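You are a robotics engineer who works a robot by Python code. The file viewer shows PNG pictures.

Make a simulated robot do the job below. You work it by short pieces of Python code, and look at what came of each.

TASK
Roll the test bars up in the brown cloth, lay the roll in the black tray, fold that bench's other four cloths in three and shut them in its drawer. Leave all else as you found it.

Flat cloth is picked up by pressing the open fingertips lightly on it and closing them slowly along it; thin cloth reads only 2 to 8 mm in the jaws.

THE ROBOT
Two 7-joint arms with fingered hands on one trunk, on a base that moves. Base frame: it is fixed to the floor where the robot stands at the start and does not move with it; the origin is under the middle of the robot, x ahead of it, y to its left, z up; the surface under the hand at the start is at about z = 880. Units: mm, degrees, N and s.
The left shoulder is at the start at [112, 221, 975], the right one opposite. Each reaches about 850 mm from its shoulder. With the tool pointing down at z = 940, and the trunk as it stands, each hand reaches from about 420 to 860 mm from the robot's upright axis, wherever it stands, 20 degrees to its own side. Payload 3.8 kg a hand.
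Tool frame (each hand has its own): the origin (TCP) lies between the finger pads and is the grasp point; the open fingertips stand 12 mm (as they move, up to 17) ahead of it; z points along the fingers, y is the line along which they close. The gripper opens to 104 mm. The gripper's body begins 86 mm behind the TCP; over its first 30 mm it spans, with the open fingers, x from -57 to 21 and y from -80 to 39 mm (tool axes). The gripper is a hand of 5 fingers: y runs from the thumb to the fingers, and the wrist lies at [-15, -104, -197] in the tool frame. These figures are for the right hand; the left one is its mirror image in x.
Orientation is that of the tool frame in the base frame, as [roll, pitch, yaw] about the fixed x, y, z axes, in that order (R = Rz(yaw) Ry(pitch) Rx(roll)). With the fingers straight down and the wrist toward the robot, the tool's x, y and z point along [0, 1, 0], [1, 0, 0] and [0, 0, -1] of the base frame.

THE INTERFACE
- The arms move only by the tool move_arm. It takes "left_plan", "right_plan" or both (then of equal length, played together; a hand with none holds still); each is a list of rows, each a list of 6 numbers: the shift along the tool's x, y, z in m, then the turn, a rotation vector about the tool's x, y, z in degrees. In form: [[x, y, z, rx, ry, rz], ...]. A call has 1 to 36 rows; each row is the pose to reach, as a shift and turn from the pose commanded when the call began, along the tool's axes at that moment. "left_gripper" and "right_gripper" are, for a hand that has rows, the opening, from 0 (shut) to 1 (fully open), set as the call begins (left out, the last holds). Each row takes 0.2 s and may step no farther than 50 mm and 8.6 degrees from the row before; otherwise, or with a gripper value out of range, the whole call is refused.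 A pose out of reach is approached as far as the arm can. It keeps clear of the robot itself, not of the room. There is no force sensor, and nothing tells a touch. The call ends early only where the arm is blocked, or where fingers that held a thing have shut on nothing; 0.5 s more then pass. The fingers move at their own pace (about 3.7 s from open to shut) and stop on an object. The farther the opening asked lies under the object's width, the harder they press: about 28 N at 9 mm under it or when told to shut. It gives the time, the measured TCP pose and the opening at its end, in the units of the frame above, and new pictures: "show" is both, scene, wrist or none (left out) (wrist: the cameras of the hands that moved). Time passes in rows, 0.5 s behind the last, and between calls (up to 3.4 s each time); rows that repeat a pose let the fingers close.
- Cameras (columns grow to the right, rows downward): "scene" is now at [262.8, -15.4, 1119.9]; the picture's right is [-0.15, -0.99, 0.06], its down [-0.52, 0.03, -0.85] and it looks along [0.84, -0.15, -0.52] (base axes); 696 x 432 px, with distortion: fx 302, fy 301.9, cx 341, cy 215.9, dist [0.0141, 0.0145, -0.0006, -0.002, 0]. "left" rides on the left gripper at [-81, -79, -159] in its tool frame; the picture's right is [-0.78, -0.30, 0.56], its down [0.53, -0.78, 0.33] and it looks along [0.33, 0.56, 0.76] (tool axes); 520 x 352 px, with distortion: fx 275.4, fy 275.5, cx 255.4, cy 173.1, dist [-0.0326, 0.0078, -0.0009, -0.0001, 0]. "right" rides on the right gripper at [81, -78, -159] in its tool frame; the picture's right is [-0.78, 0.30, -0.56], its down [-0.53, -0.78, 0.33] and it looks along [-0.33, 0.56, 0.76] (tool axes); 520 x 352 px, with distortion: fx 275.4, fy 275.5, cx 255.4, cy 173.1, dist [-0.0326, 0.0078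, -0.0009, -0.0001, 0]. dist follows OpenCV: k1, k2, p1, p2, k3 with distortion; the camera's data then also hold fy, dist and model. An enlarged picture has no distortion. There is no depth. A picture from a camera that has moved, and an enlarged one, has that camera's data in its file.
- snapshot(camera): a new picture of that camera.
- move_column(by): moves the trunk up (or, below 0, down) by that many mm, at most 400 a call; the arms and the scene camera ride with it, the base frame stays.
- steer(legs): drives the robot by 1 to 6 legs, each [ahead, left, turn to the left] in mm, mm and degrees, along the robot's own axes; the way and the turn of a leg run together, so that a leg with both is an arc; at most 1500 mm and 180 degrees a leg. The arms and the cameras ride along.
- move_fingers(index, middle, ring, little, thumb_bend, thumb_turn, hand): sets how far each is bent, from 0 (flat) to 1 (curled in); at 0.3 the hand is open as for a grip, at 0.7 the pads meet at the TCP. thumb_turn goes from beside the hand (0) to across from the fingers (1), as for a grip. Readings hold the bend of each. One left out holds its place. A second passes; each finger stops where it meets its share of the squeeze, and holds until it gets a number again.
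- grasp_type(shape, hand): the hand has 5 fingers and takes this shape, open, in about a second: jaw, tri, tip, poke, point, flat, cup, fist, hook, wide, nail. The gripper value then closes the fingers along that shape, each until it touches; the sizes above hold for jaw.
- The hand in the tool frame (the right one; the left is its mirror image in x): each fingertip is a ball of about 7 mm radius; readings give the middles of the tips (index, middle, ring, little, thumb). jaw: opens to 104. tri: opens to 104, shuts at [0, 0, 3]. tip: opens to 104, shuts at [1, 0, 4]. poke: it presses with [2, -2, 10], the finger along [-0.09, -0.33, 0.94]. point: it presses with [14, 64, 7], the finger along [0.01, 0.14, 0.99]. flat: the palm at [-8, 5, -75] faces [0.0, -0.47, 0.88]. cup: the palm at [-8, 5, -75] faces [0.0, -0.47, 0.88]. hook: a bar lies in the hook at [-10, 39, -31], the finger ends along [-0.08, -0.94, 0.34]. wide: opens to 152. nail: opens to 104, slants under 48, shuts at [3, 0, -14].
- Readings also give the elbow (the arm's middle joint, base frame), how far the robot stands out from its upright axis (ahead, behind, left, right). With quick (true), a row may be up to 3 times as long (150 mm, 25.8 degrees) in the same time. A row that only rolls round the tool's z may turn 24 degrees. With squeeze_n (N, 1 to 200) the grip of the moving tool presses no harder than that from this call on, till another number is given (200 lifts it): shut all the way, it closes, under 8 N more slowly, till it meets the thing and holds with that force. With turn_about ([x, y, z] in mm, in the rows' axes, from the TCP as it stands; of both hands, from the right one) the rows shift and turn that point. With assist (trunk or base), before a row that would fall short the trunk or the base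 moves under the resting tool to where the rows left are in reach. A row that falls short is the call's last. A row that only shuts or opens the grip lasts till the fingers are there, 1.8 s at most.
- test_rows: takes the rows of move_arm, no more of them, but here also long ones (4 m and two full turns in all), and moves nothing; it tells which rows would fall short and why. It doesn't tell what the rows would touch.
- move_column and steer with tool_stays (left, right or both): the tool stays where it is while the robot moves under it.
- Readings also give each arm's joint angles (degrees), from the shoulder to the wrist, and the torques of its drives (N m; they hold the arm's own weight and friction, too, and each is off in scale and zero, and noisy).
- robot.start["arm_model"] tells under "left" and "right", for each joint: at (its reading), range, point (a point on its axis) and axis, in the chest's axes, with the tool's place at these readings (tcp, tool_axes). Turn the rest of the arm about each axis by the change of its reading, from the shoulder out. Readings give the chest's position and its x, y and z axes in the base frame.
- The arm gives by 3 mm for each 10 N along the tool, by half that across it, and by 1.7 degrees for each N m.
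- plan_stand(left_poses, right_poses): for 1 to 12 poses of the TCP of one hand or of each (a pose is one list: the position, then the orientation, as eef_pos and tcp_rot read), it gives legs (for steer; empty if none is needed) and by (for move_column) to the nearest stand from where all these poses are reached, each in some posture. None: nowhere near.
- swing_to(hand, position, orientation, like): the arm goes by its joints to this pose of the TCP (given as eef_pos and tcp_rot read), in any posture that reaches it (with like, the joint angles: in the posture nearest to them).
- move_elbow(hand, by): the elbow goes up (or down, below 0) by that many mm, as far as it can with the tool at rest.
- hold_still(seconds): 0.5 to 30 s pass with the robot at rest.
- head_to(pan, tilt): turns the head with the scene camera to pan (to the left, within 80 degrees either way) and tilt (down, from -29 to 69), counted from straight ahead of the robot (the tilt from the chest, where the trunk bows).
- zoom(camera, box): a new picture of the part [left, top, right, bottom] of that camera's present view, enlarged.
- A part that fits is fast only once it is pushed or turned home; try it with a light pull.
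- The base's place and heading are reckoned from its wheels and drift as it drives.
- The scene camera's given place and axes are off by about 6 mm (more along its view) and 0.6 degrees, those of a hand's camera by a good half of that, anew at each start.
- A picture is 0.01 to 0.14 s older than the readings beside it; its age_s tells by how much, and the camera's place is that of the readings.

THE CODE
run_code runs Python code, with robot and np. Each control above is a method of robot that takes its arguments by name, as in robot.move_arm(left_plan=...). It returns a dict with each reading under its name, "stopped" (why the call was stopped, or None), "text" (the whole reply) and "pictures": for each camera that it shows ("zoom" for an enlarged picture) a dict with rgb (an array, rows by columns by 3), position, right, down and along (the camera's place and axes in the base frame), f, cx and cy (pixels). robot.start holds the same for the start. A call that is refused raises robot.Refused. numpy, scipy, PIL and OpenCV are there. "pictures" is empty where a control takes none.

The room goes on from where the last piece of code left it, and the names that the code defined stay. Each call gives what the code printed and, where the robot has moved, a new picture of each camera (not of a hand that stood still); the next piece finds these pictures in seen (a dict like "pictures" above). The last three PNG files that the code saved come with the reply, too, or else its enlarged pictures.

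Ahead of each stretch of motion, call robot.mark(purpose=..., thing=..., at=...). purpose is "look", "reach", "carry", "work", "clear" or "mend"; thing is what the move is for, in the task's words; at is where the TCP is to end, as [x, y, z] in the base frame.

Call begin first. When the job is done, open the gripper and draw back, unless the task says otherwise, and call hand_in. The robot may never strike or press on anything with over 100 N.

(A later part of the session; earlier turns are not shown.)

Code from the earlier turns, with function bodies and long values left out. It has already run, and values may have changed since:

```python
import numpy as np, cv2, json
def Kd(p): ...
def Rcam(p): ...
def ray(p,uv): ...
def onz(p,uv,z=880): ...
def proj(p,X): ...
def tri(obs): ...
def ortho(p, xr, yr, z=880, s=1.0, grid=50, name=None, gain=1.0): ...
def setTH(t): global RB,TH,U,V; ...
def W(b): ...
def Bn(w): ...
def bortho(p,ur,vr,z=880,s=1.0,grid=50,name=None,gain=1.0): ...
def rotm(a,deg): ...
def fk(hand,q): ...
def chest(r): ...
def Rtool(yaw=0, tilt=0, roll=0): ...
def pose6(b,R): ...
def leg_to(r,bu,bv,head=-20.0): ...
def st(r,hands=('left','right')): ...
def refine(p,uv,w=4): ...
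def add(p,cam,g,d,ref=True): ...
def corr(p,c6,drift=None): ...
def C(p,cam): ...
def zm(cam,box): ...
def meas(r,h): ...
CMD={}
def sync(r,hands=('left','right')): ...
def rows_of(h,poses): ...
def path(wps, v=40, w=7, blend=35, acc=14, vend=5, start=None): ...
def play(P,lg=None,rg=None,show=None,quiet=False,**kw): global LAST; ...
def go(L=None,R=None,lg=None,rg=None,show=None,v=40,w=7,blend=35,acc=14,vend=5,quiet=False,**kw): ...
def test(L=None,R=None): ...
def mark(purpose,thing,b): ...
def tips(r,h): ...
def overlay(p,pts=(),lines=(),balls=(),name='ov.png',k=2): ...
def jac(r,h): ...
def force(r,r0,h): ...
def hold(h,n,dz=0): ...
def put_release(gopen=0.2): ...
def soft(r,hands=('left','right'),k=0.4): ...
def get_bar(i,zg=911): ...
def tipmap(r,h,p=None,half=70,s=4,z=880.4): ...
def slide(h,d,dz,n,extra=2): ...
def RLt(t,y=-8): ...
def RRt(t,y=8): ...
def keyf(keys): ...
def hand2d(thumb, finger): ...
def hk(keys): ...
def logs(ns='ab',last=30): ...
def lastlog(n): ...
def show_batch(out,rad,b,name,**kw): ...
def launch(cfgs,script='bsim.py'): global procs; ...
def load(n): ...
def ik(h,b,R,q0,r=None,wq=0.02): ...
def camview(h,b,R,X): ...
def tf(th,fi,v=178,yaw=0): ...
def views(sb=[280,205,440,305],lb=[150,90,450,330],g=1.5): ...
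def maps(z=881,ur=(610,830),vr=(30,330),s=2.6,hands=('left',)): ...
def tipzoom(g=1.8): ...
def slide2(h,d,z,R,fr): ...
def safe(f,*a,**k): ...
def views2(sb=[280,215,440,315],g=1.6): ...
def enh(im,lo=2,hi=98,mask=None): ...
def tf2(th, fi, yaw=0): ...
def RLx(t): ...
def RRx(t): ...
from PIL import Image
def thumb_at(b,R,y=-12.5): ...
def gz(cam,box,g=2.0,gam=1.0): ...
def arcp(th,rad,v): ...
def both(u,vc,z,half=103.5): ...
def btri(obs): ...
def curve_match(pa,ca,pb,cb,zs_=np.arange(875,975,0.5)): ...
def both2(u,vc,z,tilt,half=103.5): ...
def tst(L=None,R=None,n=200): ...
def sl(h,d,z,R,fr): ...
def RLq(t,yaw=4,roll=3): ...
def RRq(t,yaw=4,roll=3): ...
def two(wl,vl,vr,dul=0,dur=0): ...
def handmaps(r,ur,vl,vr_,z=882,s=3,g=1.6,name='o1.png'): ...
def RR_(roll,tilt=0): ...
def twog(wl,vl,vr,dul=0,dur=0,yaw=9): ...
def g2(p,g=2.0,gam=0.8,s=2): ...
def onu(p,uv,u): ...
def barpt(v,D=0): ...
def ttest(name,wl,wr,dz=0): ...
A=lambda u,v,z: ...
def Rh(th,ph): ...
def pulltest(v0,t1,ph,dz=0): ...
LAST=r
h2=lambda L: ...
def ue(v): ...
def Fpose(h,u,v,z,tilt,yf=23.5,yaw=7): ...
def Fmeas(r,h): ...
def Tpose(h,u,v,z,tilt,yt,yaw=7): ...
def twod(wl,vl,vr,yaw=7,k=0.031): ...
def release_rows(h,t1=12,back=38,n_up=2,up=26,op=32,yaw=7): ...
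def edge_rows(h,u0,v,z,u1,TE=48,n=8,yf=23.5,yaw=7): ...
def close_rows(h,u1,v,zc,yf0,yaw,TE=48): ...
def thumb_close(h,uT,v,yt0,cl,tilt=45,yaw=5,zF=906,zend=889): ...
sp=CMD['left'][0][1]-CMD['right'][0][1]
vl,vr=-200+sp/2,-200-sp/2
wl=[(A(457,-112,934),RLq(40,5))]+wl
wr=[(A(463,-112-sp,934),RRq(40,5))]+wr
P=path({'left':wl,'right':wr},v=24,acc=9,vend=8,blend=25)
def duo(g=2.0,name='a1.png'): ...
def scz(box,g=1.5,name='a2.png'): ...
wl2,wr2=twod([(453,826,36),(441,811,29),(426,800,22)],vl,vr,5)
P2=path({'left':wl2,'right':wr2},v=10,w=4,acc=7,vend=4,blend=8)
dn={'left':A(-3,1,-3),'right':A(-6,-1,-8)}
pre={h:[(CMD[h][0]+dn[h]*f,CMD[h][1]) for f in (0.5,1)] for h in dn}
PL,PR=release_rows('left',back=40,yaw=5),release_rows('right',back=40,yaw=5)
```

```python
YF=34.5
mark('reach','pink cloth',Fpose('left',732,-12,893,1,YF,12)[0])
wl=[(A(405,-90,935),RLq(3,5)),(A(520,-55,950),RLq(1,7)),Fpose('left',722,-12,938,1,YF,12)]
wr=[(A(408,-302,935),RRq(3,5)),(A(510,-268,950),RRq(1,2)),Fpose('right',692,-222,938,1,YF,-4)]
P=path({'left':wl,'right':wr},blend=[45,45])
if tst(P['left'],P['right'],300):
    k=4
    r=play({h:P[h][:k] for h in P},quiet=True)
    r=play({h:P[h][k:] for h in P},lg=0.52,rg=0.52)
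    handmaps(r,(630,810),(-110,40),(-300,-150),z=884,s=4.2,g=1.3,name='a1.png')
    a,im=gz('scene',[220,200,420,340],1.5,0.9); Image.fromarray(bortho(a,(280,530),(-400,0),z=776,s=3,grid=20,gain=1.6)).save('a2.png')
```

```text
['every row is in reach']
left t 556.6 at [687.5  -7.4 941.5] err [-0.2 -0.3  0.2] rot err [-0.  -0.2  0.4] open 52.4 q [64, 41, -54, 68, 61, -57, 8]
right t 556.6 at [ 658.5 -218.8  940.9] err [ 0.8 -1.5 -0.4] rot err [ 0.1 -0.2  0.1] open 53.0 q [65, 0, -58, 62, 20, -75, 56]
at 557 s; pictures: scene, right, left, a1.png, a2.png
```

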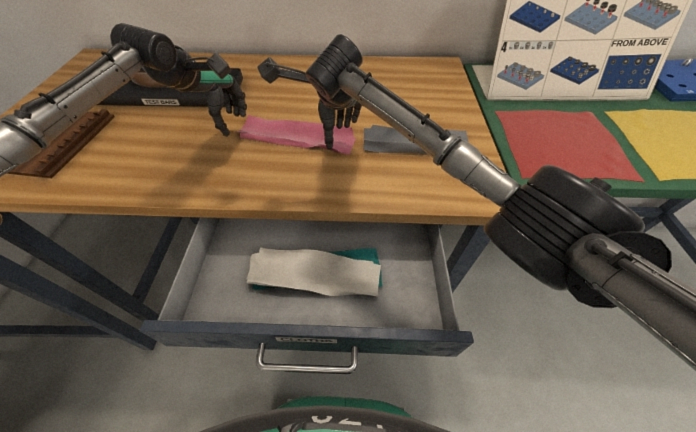

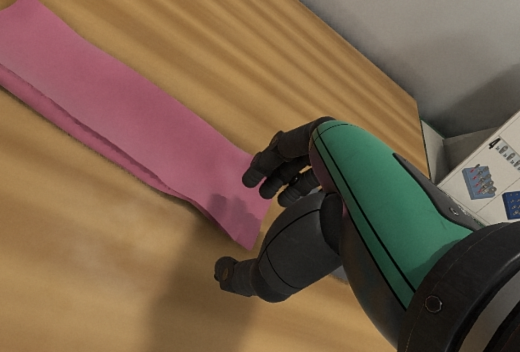

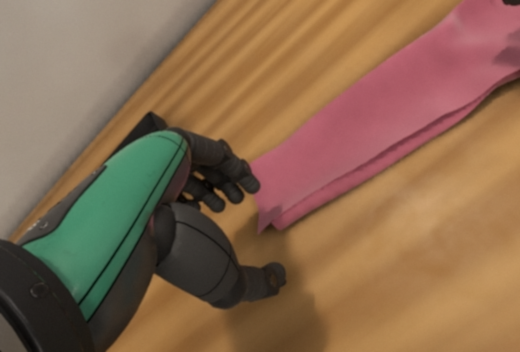

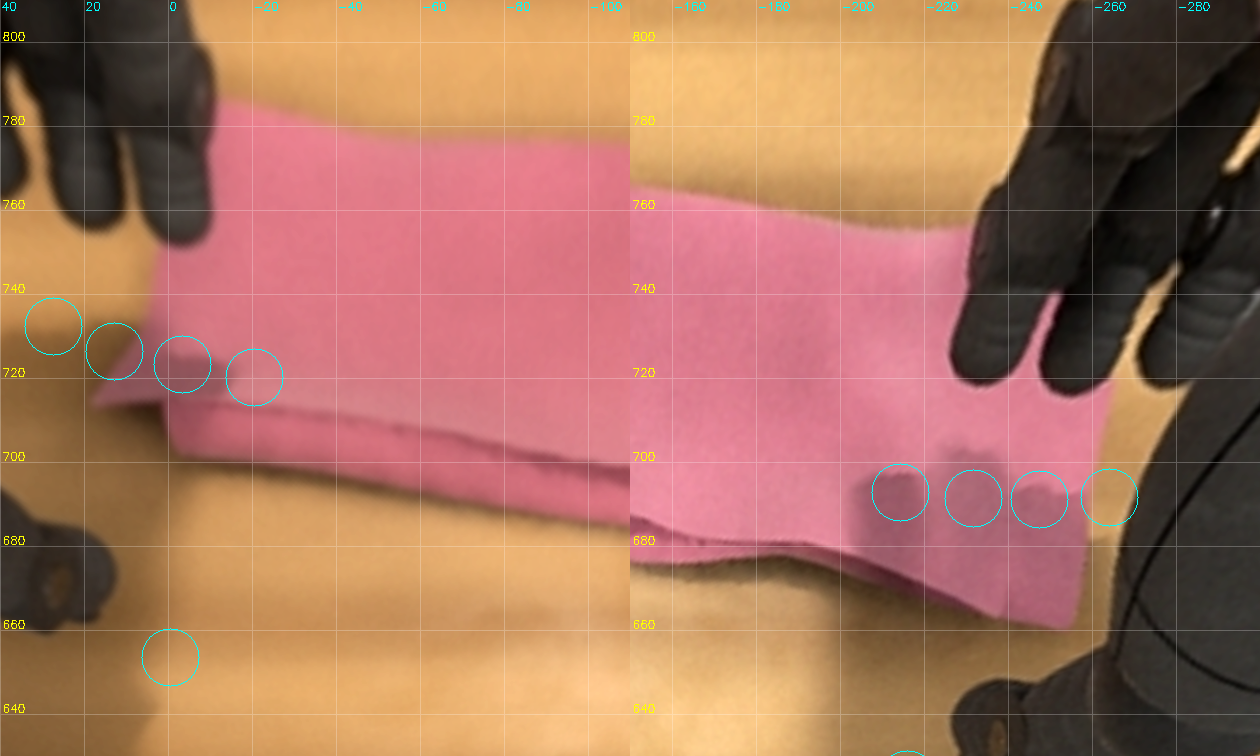

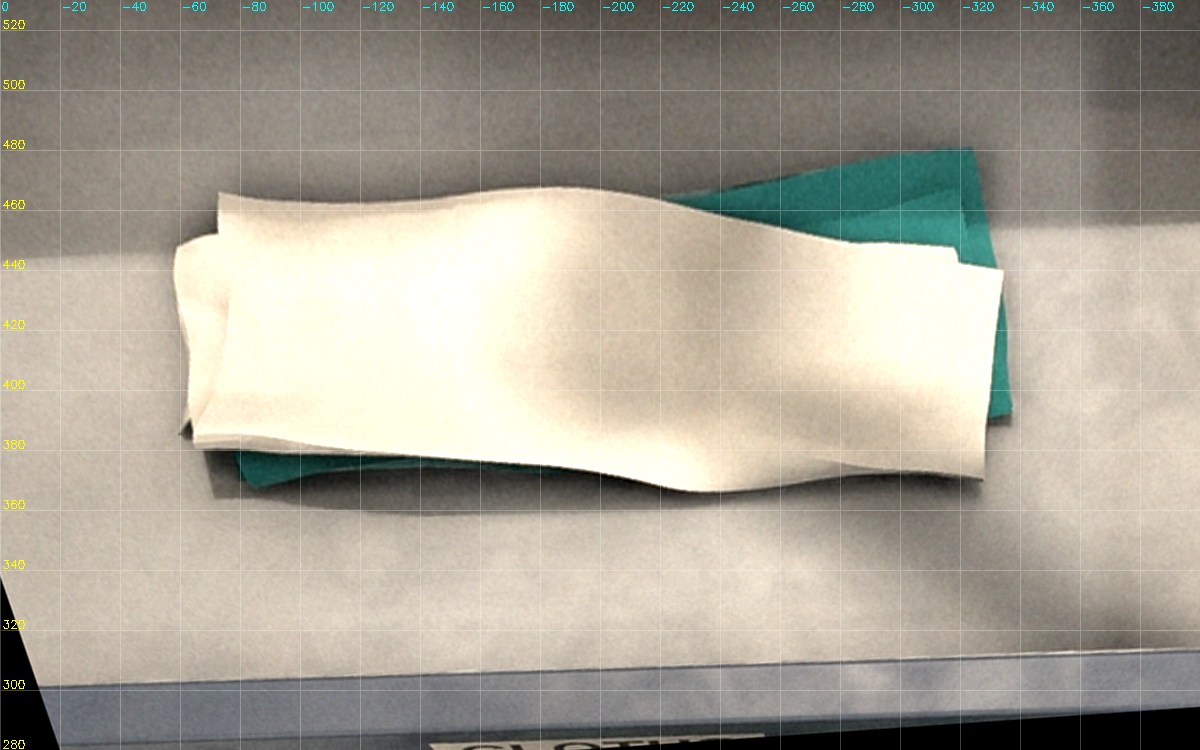

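```python
r0=LAST
zl,zr_=893.0,890.0
P=path({'left':[Fpose('left',737,-17,918,1,YF,14),Fpose('left',737,-17,zl,1,YF,14)],'right':[Fpose('right',705,-223,916,1,YF,-2),Fpose('right',705,-223,zr_,1,YF,-2)]},v=16,acc=8,vend=3,blend=10)
VL,VR=-96,-304.3; uL1,uR1=ue(VL)+1.5,ue(VR)+2
def dragrows(z0l,z0r):
    wl=[Fpose('left',640,-20,z0l-2,1,YF,11),Fpose('left',uL1+60,VL,888.9,1,YF,4.5)]
    wr=[Fpose('right',620,-227.4,z0r-0.7,1,YF,1),Fpose('right',uR1+60,VR,888.7,1,YF,7.5)]
    S={'left':Fpose('left',737,-17,z0l,1,YF,14),'right':Fpose('right',705,-223,z0r,1,YF,-2)}
    D=path({'left':wl,'right':wr},v=20,acc=6,vend=10,blend=30,start=S)
    return D['left']+edge_rows('left',uL1+60,VL,888.7,uL1,yf=YF,yaw=4.5),D['right']+edge_rows('right',uR1+60,VR,888.7,uR1,yf=YF,yaw=7.5)
PL,PR=dragrows(zl,zr_); print(len(PL))
for h,Pp in(('left',PL),('right',PR)): print([ (lambda t:(round(t[0]-ue(t[1])),round(t[2])))(p+R@A(0,-YF,3.2)) for p,R in Pp][-11:])
if tst(P['left']+PL,P['right']+PR,300):
    r=play(P)
    dz={'left':Fmeas(r,'left')[0][2]-zl,'right':Fmeas(r,'right')[0][2]-zr_}; print(dz,[force(r,r0,h) for h in dz])
    tipzoom(1.5)
    if min(dz.values())>0.9 and max(dz.values())<5.5:
        mark('work','pink cloth',PL[-1][0])
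        r=play({'left':PL,'right':PR})
        for h in ('left','right'): print(Fmeas(r,h))
        za,zb=duo(1.6); zs=scz([220,150,420,260],1.3)
```

```text
21
[(12, 889), (0, 889), (-7, 888), (-14, 883), (-21, 876), (-29, 869), (-36, 861), (-43, 853), (-48, 847), (-49, 842), (-45, 838)]
[(7, 888), (-2, 888), (-7, 888), (-13, 883), (-21, 876), (-28, 869), (-36, 861), (-42, 853), (-47, 847), (-49, 842), (-45, 838)]
    ['every row is in reach']
left t 558.1 at [702.7 -10.7 896.5] err [-0.2  0.2  0.2] rot err [ 0.  -0.2  0.3] open 52.4 q [63, 35, -54, 57, 63, -51, 0]
right t 558.1 at [ 670.9 -220.1  893.9] err [ 0.4 -0.6  0.6] rot err [-0.  -0.4 -0.1] open 53.3 q [66, -1, -64, 53, 23, -65, 56]
{'left': np.float64(-0.2535994445865981), 'right': np.float64(0.9239147228563525)} [array([-0. ,  1.2,  1.4]), array([ 0.2, -0.2,  4. ])]
at 558 s; pictures: scene, right, left, o1.png
```

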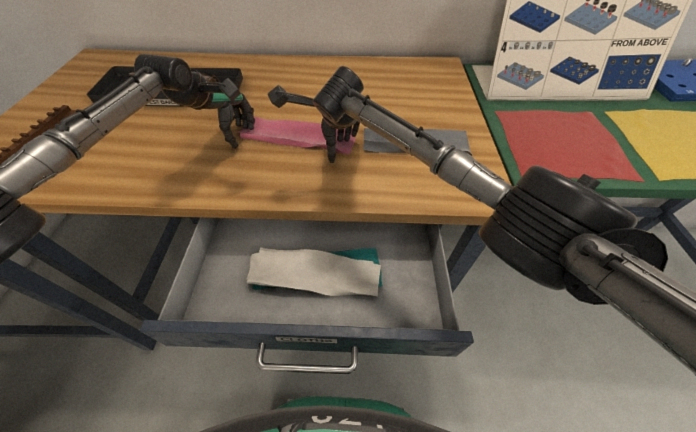

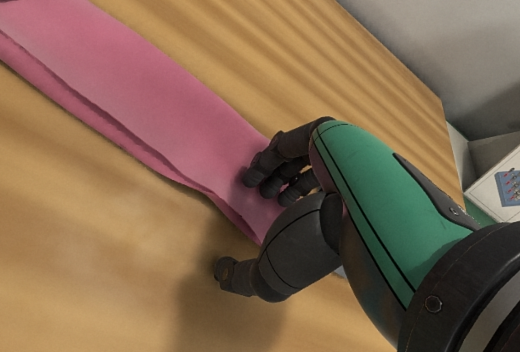

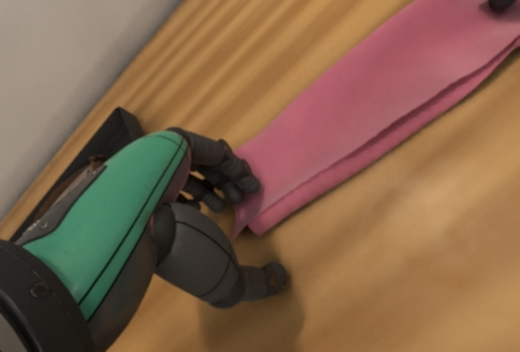

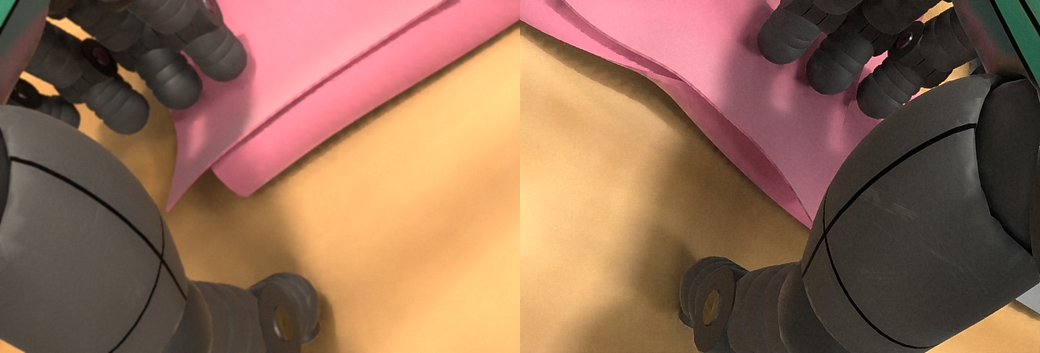

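```python
zl,zr_=890.3,888.6
def dragrows(z0l,z0r):
    wl=[Fpose('left',640,-20,z0l-1,0.3,YF,11),Fpose('left',uL1+60,VL,888.7,0.5,YF,4.5)]
    wr=[Fpose('right',620,-227.4,z0r,0.3,YF,1),Fpose('right',uR1+60,VR,888.6,0.5,YF,7.5)]
    S={'left':Fpose('left',737,-17,z0l,0.3,YF,14),'right':Fpose('right',705,-223,z0r,0.3,YF,-2)}
    D=path({'left':wl,'right':wr},v=20,acc=6,vend=10,blend=30,start=S)
    return S,D['left']+edge_rows('left',uL1+60,VL,888.5,uL1,yf=YF,yaw=4.5),D['right']+edge_rows('right',uR1+60,VR,888.5,uR1,yf=YF,yaw=7.5)
S,PL,PR=dragrows(zl,zr_)
if tst([S['left']]+PL,[S['right']]+PR,300):
    r=play({h:[S[h]] for h in S},quiet=True)
    dz={'left':Fmeas(r,'left')[0][2]-zl,'right':Fmeas(r,'right')[0][2]-zr_}; print(dz,[force(r,r0,h) for h in dz])
    if min(dz.values())>0.9 and max(dz.values())<5.5:
        mark('work','pink cloth',PL[-1][0])
        r=play({'left':PL,'right':PR})
        for h in ('left','right'): print(Fmeas(r,h))
        za,zb=duo(1.6); zs=scz([220,150,420,260],1.3)
```

```text
['every row is in reach']
{'left': np.float64(2.9194697097588005), 'right': np.float64(2.0276295516383698)} [array([1.4, 0.5, 3.7]), array([1. , 0. , 5.3])]
left t 563.5 at [462.9 -97.4 866.4] err [-0.7  0.2  0.8] rot err [ 0.2 -0.1  0.2] open 53.6 q [7, 60, -57, 120, -66, -54, 114]
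right t 563.5 at [ 470.  -304.8  866.8] err [ 0.3 -0.8  1.2] rot err [ 0.2 -0.3  0.2] open 53.6 q [27, 38, -80, 113, -59, -67, 102]
(array([488.00788764, -95.36292171, 888.8231845 ]), array([441.83526659, -97.12292932, 838.44854864]))
(array([ 495.99580919, -304.7415251 ,  888.95455522]), array([ 449.30503711, -305.8787596 ,  839.31524619]))
at 564 s; pictures: scene, right, left, a1.png, a2.png
```

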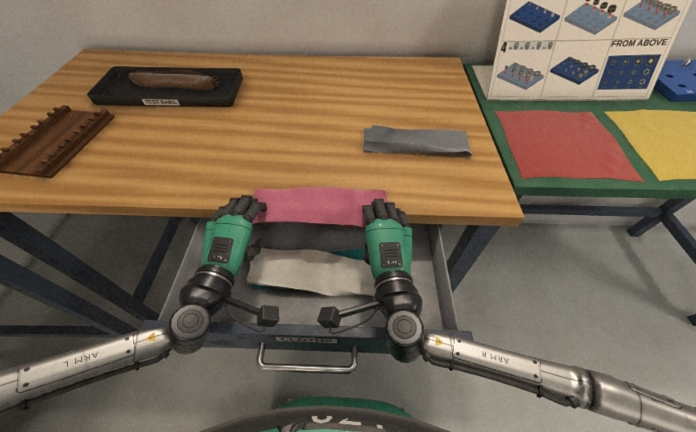

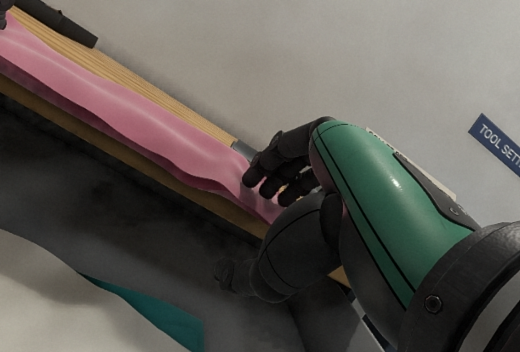

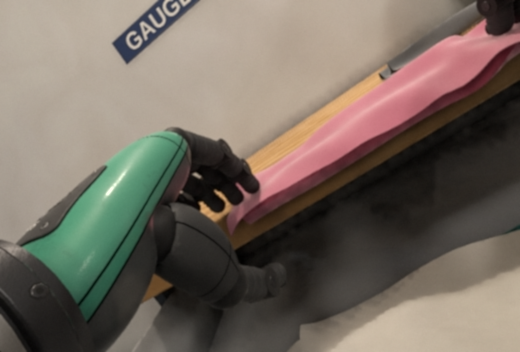

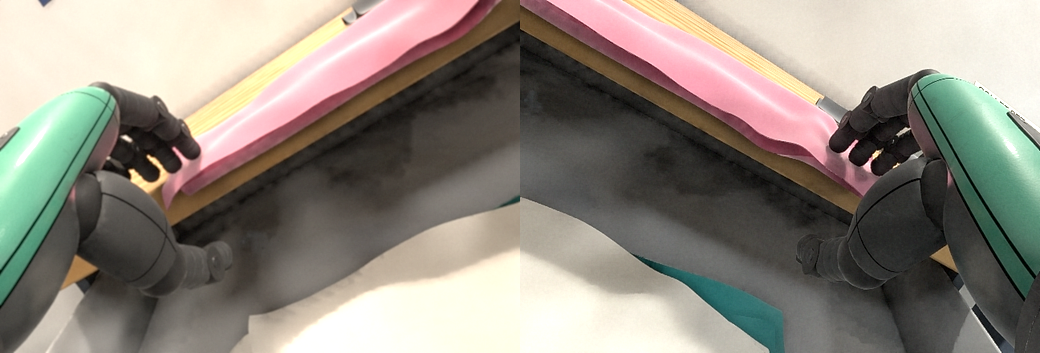

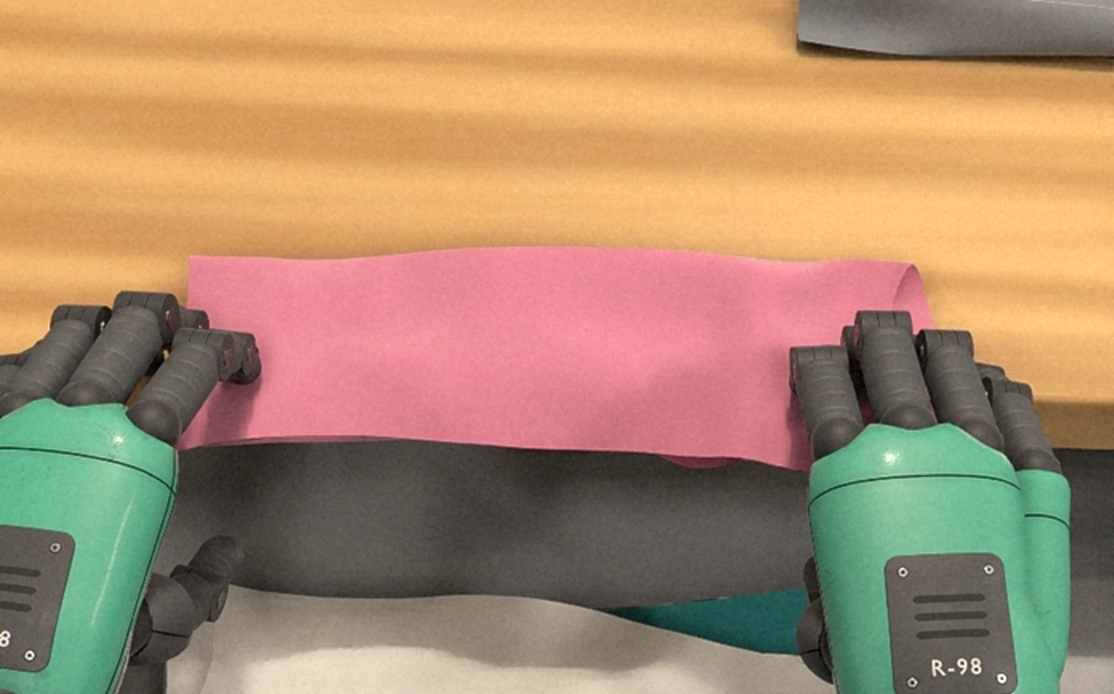

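```python
def under_close(h,v,yaw,yt0=34.5,tilt=48,du_e=0):
    T=CMD[h][0]+CMD[h][1]@A(0,-yt0,3.2); uT=ue(v)+du_e-8.5
    rows=[Tpose(h,T[0]+(uT-T[0])*f,T[1],z,tilt,yt0,yaw) for f,z in [(0.03,847),(0.35,851),(0.75,851.5),(1,852.5)]]
    cl=[11.8+5.9*i for i in range(8)]+[57,57]
    return rows,thumb_close(h,uT,T[1],yt0,cl,tilt,yaw,904,887.5)
UL,CL=under_close('left',VL,4.5); UR,CR=under_close('right',VR,7.5,du_e=0.5)
mark('reach','pink cloth',CL[-1][0])
ups=[(-1,6,47),(-3,16,46),(-6,28,44),(-10,39,42)]
LL=[(CL[-1][0]+A(du,-0.4*i,dz),RLq(t,4.5)) for i,(du,dz,t) in enumerate(ups)]; LR=[(CR[-1][0]+A(du,0.4*i,dz),RRq(t,7.5)) for i,(du,dz,t) in enumerate(ups)]
if tst(UL+CL+LL,UR+CR+LR,300):
    r=play({'left':UL,'right':UR},quiet=True); print([Fmeas(r,h) for h in ('left','right')])
    za,zb=duo(1.6,'a3.png')
    r=play({'left':CL,'right':CR},lg=0,rg=0,squeeze_n=14)
    for h in ('left','right'): print(np.array(r[h+'_fingertips'])[[0,1,4]].tolist())
    a=zm('left',[200,160,330,280]); b=zm('right',[190,160,320,280]); Image.fromarray(np.clip(np.hstack([a['rgb'],b['rgb']])*2.0,0,255).astype(np.uint8)).save('a1.png')
    zs=scz([220,150,420,260],1.3)
```

```text
['every row is in reach']
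[(array([525.16394655, -95.63153579, 901.97985445]), array([478.90069435, -97.30028197, 851.68532907])), (array([ 532.92920831, -304.67450747,  901.41358902]), array([ 485.96287698, -305.36485713,  852.02665108]))]
left t 567.9 at [483.4 -98.  894.3] err [-0.6 -0.7 -0.9] rot err [ 0.2 -0.   0.2] open 0.0 q [9, 60, -54, 123, -59, -52, 109]
right t 567.9 at [ 490.6 -305.9  894.8] err [ 0.5 -0.6 -0.4] rot err [ 0.3  0.  -0.3] open 0.0 q [30, 39, -77, 115, -53, -66, 98]
[[-6.3, 4.2, 5.3], [12.4, 1.9, 4.5], [1.3, -13.3, 4.7]]
[[5.6, 7.1, 5.8], [-11.7, 4.8, 5.1], [0.4, -8.9, 4.3]]
at 568 s; pictures: scene, right, left, a3.png, a1.png, a2.png
```

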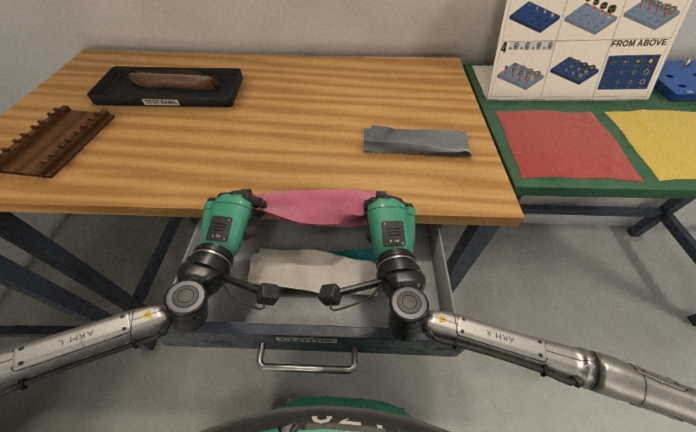

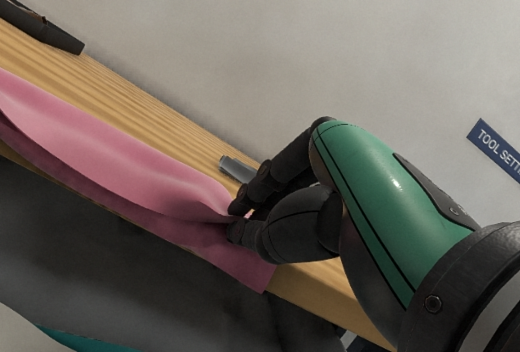

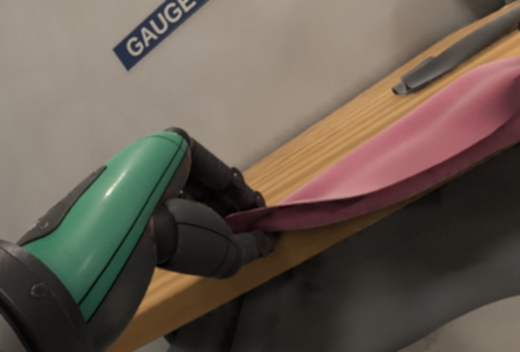

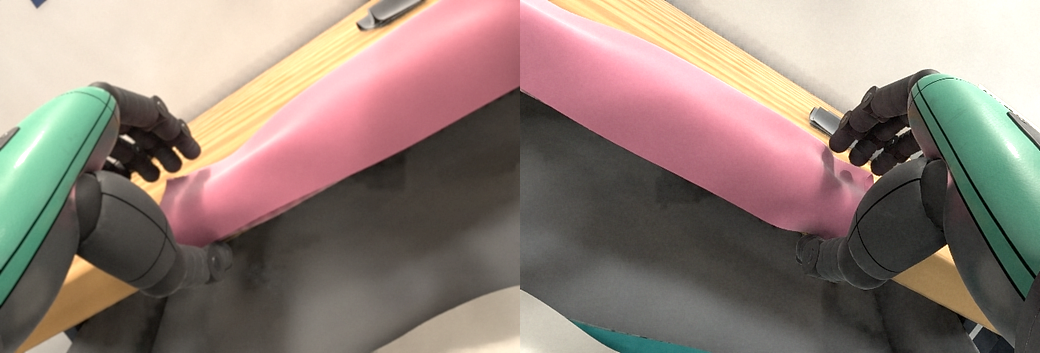

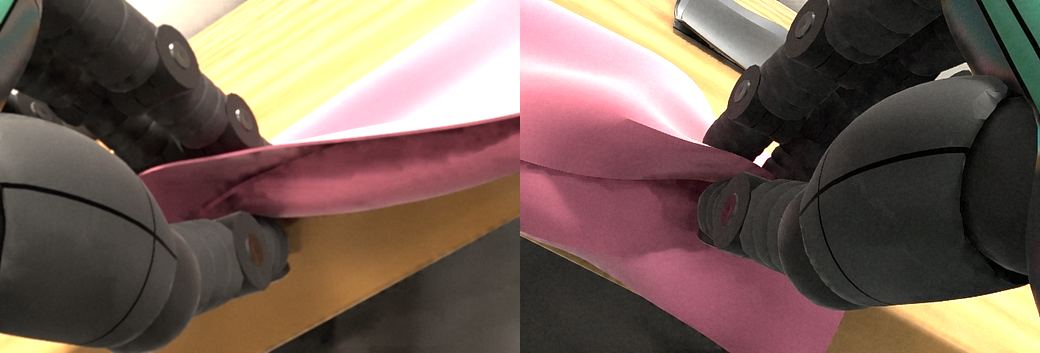

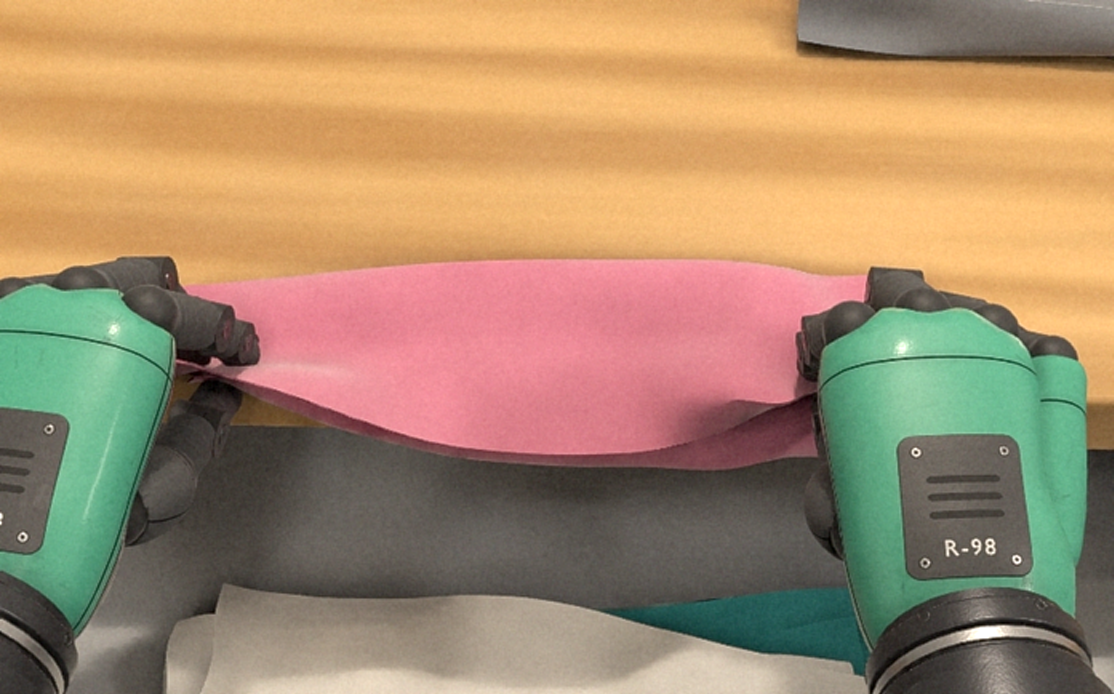

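```python
mark('mend','pink cloth',Fpose('right',518,VR,888,48,40.5,7.5)[0])
ys=[11.5,14.5,17.5,20.5,23.5,26.5,29.5,32.5,35.5,38.5,40.5,40.5]
Fs=[(496,898),(499,895),(503,891),(505,888.3),(505,888),(506,888),(509,888),(512,888),(515,888),(517,888),(518,888),(518,888)]
ts=[48,48,48,48,48,48,47.5,47,46.5,46,45.5,45]
PR=[Fpose('right',u,VR,z,t,yf,7.5) for (u,z),yf,t in zip(Fs,ys,ts)]
print([(lambda t:(round(t[0]-ue(t[1])),round(t[2])))(p+R@A(0,-yf,3.2)) for (p,R),yf in zip(PR,ys)])
if tst(None,PR):
    r=play({'right':PR},rg=0.635); print(Fmeas(r,'right'))
    za,zb=duo(1.6); zs=scz([220,150,420,260],1.3)
    b,im2=gz('right',[150,140,310,300],2.2,0.8); Image.fromarray(cv2.resize(im2,None,fx=2,fy=2,interpolation=cv2.INTER_CUBIC)).save('a3.png')
```

```text
[(-14, 881), (-15, 874), (-15, 866), (-17, 858), (-21, 854), (-24, 849), (-26, 845), (-27, 841), (-29, 837), (-31, 833), (-33, 831), (-34, 831)]
    ['every row is in reach']
right t 571.3 at [ 486.5 -305.3  862.7] err [ 0.  -0.8  0.5] rot err [ 0.2 -0.4 -0.3] open 65.4 q [28, 37, -77, 112, -53, -65, 99]
(array([ 518.09992624, -305.32785727,  889.6461147 ]), array([ 459.77367293, -307.23322856,  831.22024086]))
at 571 s; pictures: scene, right, a1.png, a2.png, a3.png
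```

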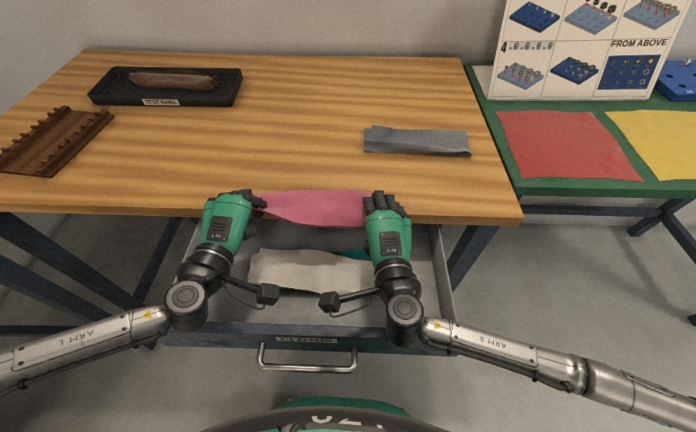

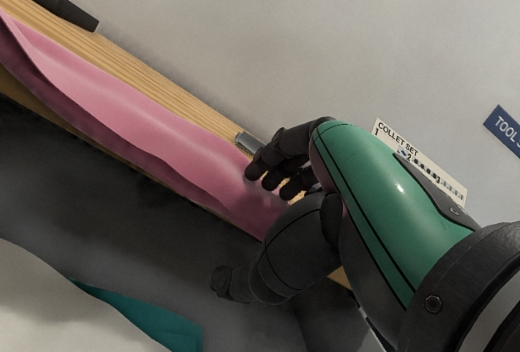

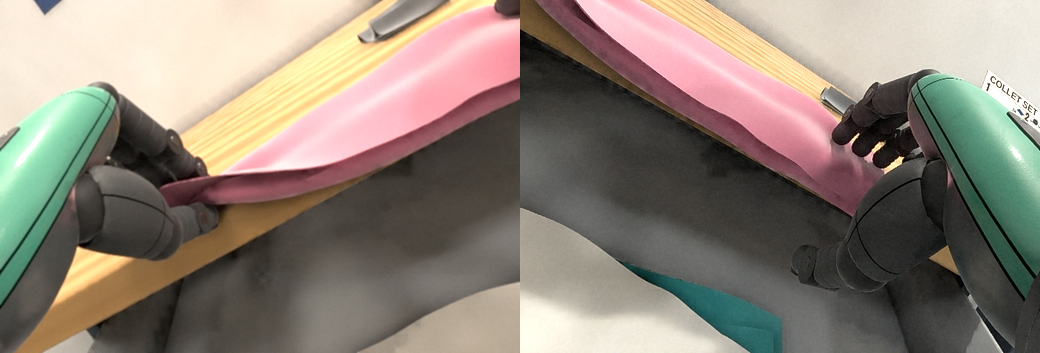

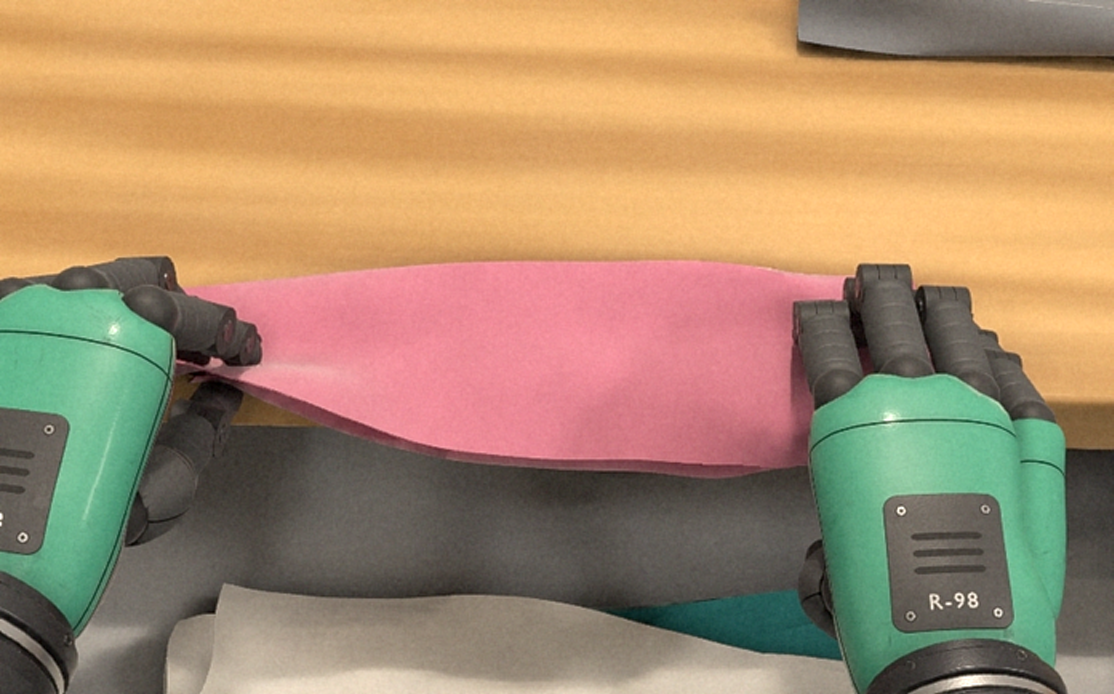

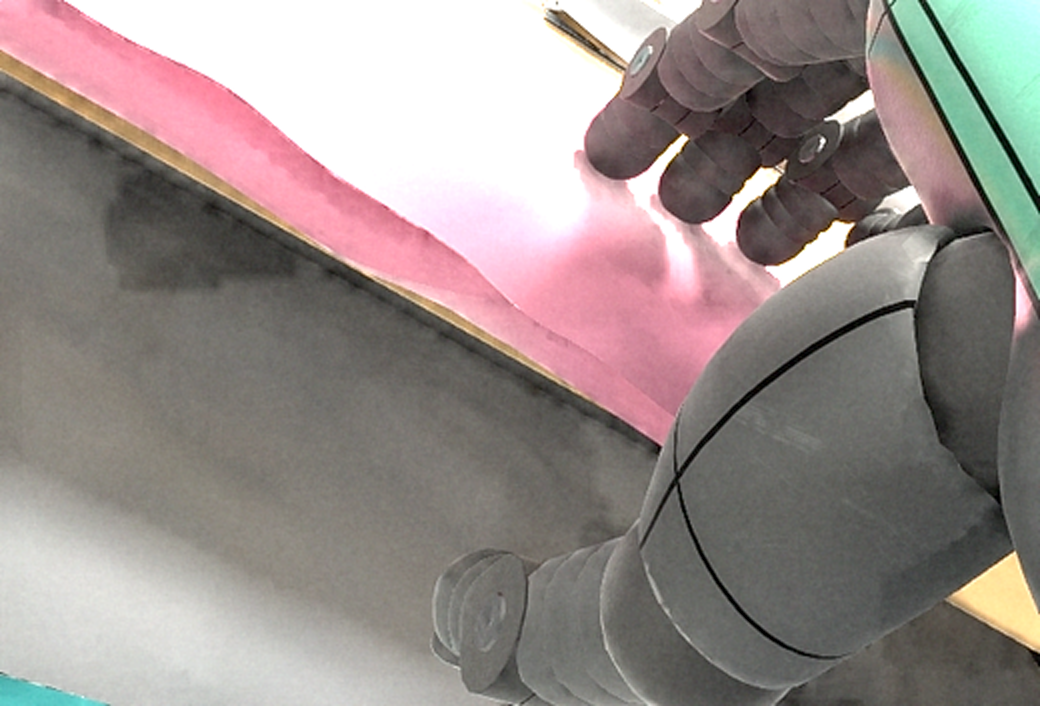

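```python
zr=np.arange(820,920,0.25)
print('fold',curve_match(zs,np.array([(660,474),(720,477),(760,471),(805,465)])/1.6,b,np.array([(0,50),(200,170),(340,260),(450,308),(560,378),(660,445)])/2,zr))
print('C',curve_match(zs,np.array([(660,461),(720,464),(780,467),(805,464)])/1.6,b,np.array([(60,0),(230,90),(400,220),(520,310),(670,410)])/2,zr))
c,im=gz('scene',[340,195,385,235],2.2,0.9); Image.fromarray(cv2.resize(im,None,fx=1.6,fy=1.6,interpolation=cv2.INTER_CUBIC)).save('a1.png')
print([onu(b,np.array(uv)/2,494) for uv in [(450,322),(560,386)]])
```

```text
fold [[ 4.685e+02 -2.454e+02  8.628e+02  5.000e-01]
 [ 4.688e+02 -2.662e+02  8.625e+02  4.000e-01]
 [ 4.722e+02 -2.800e+02  8.625e+02  3.000e-01]
 [ 4.778e+02 -2.956e+02  8.598e+02  2.000e-01]]
C [[ 4.656e+02 -2.457e+02  8.745e+02  2.000e-01]
 [ 4.680e+02 -2.661e+02  8.712e+02  2.000e-01]
 [ 4.703e+02 -2.867e+02  8.682e+02  2.000e-01]
 [ 4.732e+02 -2.953e+02  8.668e+02  4.000e-01]]
[array([ 494. , -283.5,  852.3]), array([ 494. , -304.8,  852.2])]
at 571 s; pictures: a1.png
```

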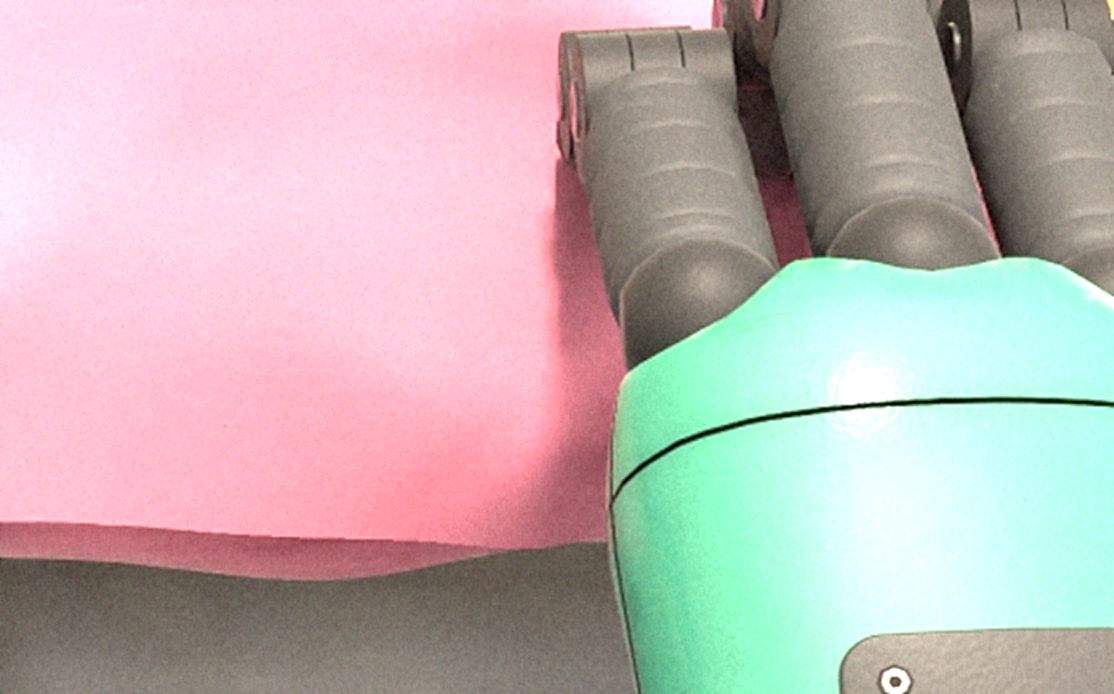

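```python
uT=ue(VR)-7.5
rows=[Tpose('right',u,v,z,45,40.5,7.5) for u,v,z in [(461,-303,838),(467,-293,841),(478,-283,841.5),(uT-0.7,-280,843),(uT-0.7,-280,851),(uT-0.5,-286,858),(uT,-297,860),(uT,-305,861)]]
cl2=[11.8+5.9*i for i in range(10)]+[69,69]
CR=[]
for c in cl2:
    yt=max(7.5,40.5-c/2); z=min(887,max(861,904-0.707*2*yt)); CR.append(Tpose('right',uT+(0.5 if z>884 else 0),-305,z,45,yt,7.5))
mark('mend','pink cloth',CR[-1][0])
if tst(None,rows+CR,300):
    r0=LAST
    r=play({'right':rows}); print(Fmeas(r,'right'))
    b,im2=gz('right',[150,170,330,330],2.2,0.7); Image.fromarray(cv2.resize(im2,None,fx=2,fy=2,interpolation=cv2.INTER_CUBIC)).save('a3.png')
```

```text
['every row is in reach']
right t 573.4 at [ 513.4 -304.1  891.4] err [ 0.6 -0.9 -0.5] rot err [ 0.2 -0.1 -0.3] open 65.7 q [32, 37, -75, 113, -47, -64, 95]
(array([ 544.17839146, -303.56342723,  916.76073969]), array([ 486.4975843 , -305.98925793,  860.0603664 ]))
at 573 s; pictures: scene, right, a3.png
```

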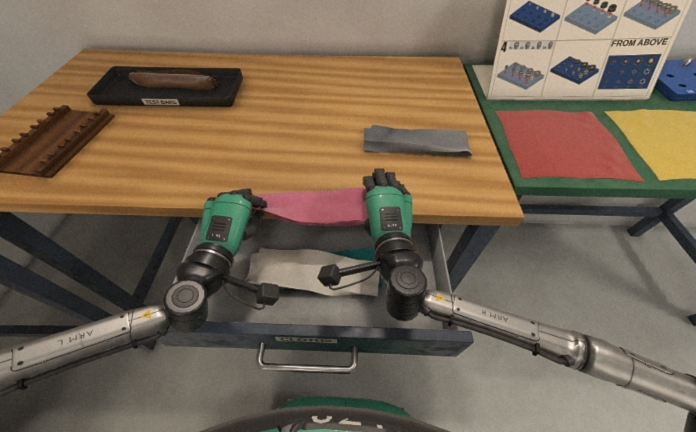

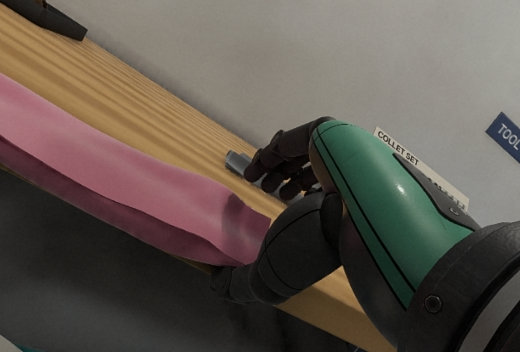

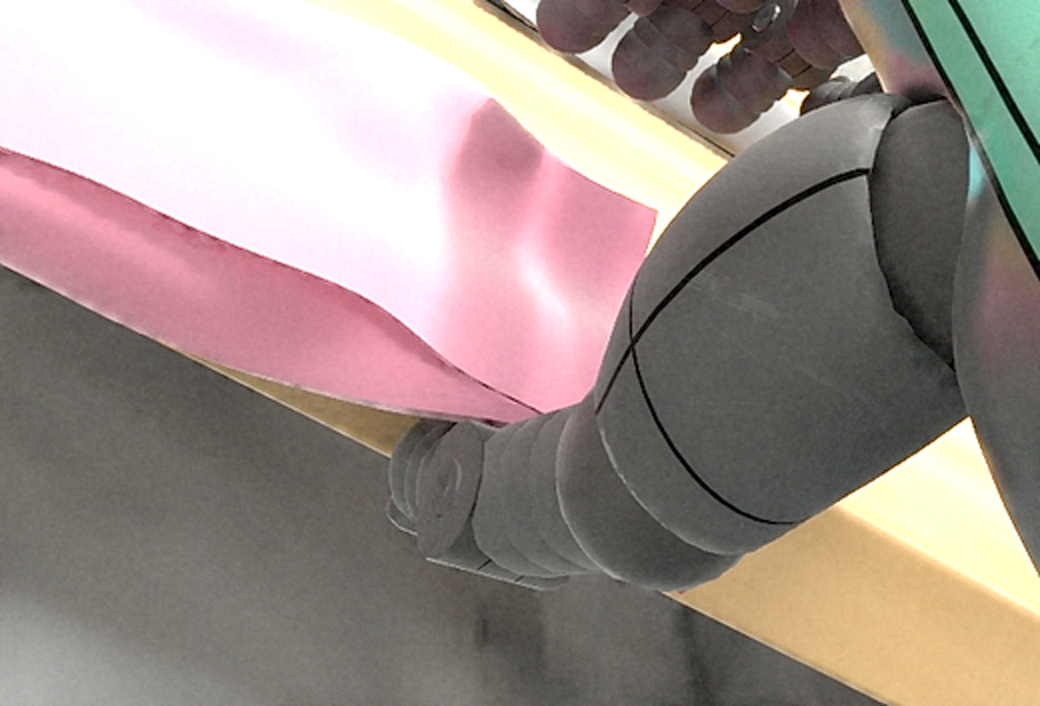

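```python
b,im2=gz('right',[195,240,265,300],4.0,0.7); Image.fromarray(cv2.resize(im2,None,fx=2,fy=2,interpolation=cv2.INTER_CUBIC)).save('a1.png')
c,im=gz('scene',[340,195,385,235],2.2,0.9); Image.fromarray(cv2.resize(im,None,fx=1.6,fy=1.6,interpolation=cv2.INTER_CUBIC)).save('a2.png')
print(proj(b,W(Fmeas(LAST,'right')[1]))*2, b['f']*2*7/np.linalg.norm(Bn(b['position'])-Fmeas(LAST,'right')[1]))
```

```text
[[470.38492742 477.35716361]] 121.74107603915328
at 573 s; pictures: a1.png, a2.png
```

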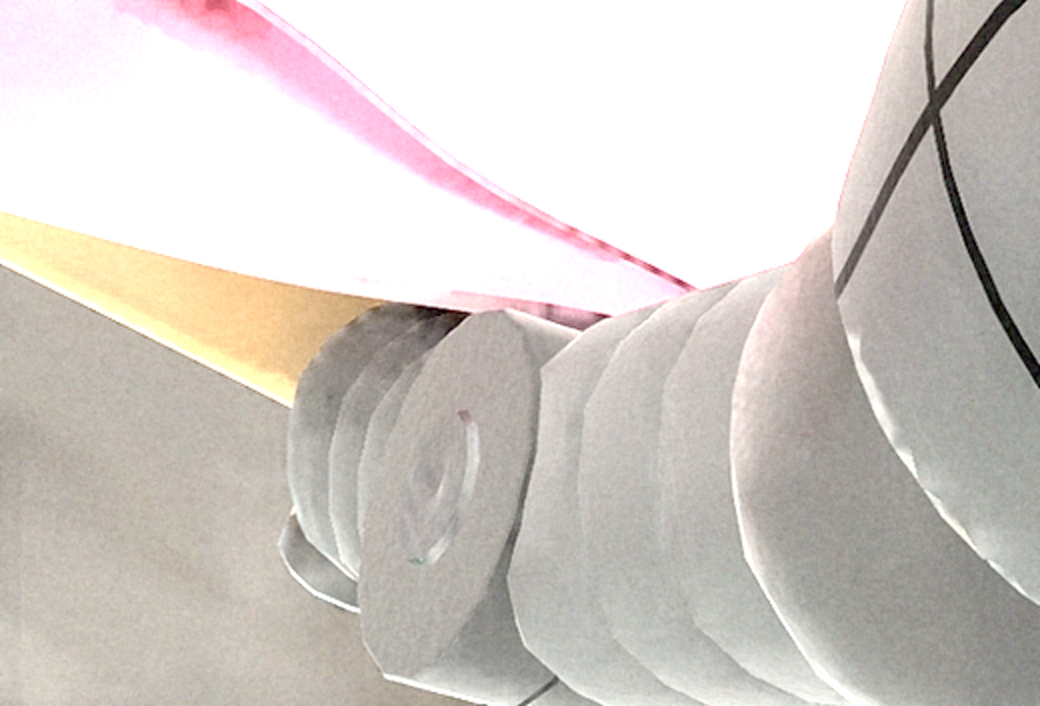

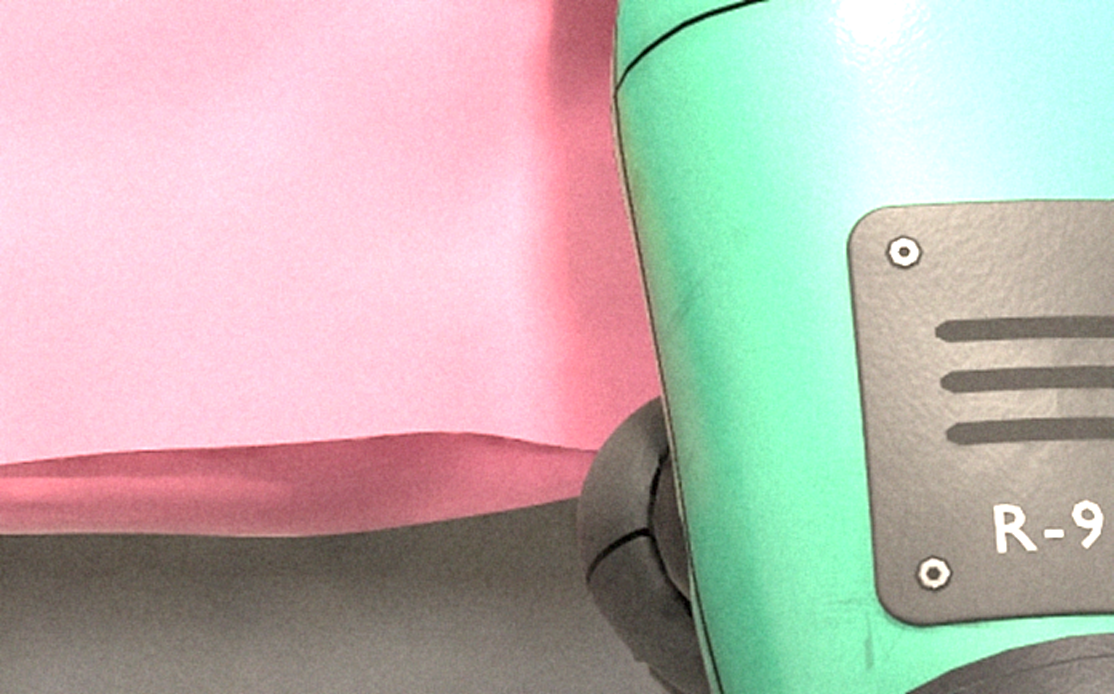

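```python
r=play({'right':CR},rg=0,squeeze_n=14); print(np.array(r['right_fingertips'])[[0,1,4]].tolist())
b,im2=gz('right',[150,170,320,310],2.4,0.7); Image.fromarray(cv2.resize(im2,None,fx=2,fy=2,interpolation=cv2.INTER_CUBIC)).save('a3.png')
mark('carry','pink cloth',A(420,-97,810))
pl_,pr_=CMD['left'][0],CMD['right'][0]
LL=[(pl_+A(du,-0.4*i,dz),RLq(t,4.5)) for i,(du,dz,t) in enumerate(ups)]; LR=[(pr_+A(du,0.4*i,dz),RRq(min(t,45),7.5)) for i,(du,dz,t) in enumerate(ups)]
if tst(LL,LR):
    r=safe(play,{'left':LL,'right':LR})
    for h in ('left','right'): print(np.array(r[h+'_fingertips'])[[0,1,4]].tolist())
    za,zb=duo(1.8); zs=scz([220,150,420,260],1.3)
```

```text
right t 576.3 at [ 490.7 -306.   894.3] err [ 0.7 -1.  -0.3] rot err [ 0.1 -0.2 -0.4] open 0.0 q [30, 39, -75, 117, -49, -66, 94]
[[6.8, 4.1, 4.2], [-11.1, 2.6, 4.7], [-0.1, -13.0, 3.8]]
    ['every row is in reach']
left t 577.8 at [473.8 -99.4 933.5] err [-0.2 -0.9 -0.7] rot err [-0.  -0.1  0.3] open 0.0 q [13, 67, -53, 133, -41, -55, 98]
right t 577.8 at [ 479.8 -304.9  932.3] err [-0.2 -1.1 -1.3] rot err [ 0.1  0.1 -0.1] open 0.0 q [32, 41, -74, 125, -39, -69, 86]
[[-7.2, 5.0, 5.4], [12.4, 1.9, 4.5], [0.1, -11.0, 3.9]]
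[[4.9, 6.2, 4.0], [-9.5, 2.6, 5.0], [0.0, -10.4, 2.7]]
at 578 s; pictures: scene, right, left, a3.png, a1.png, a2.png
```

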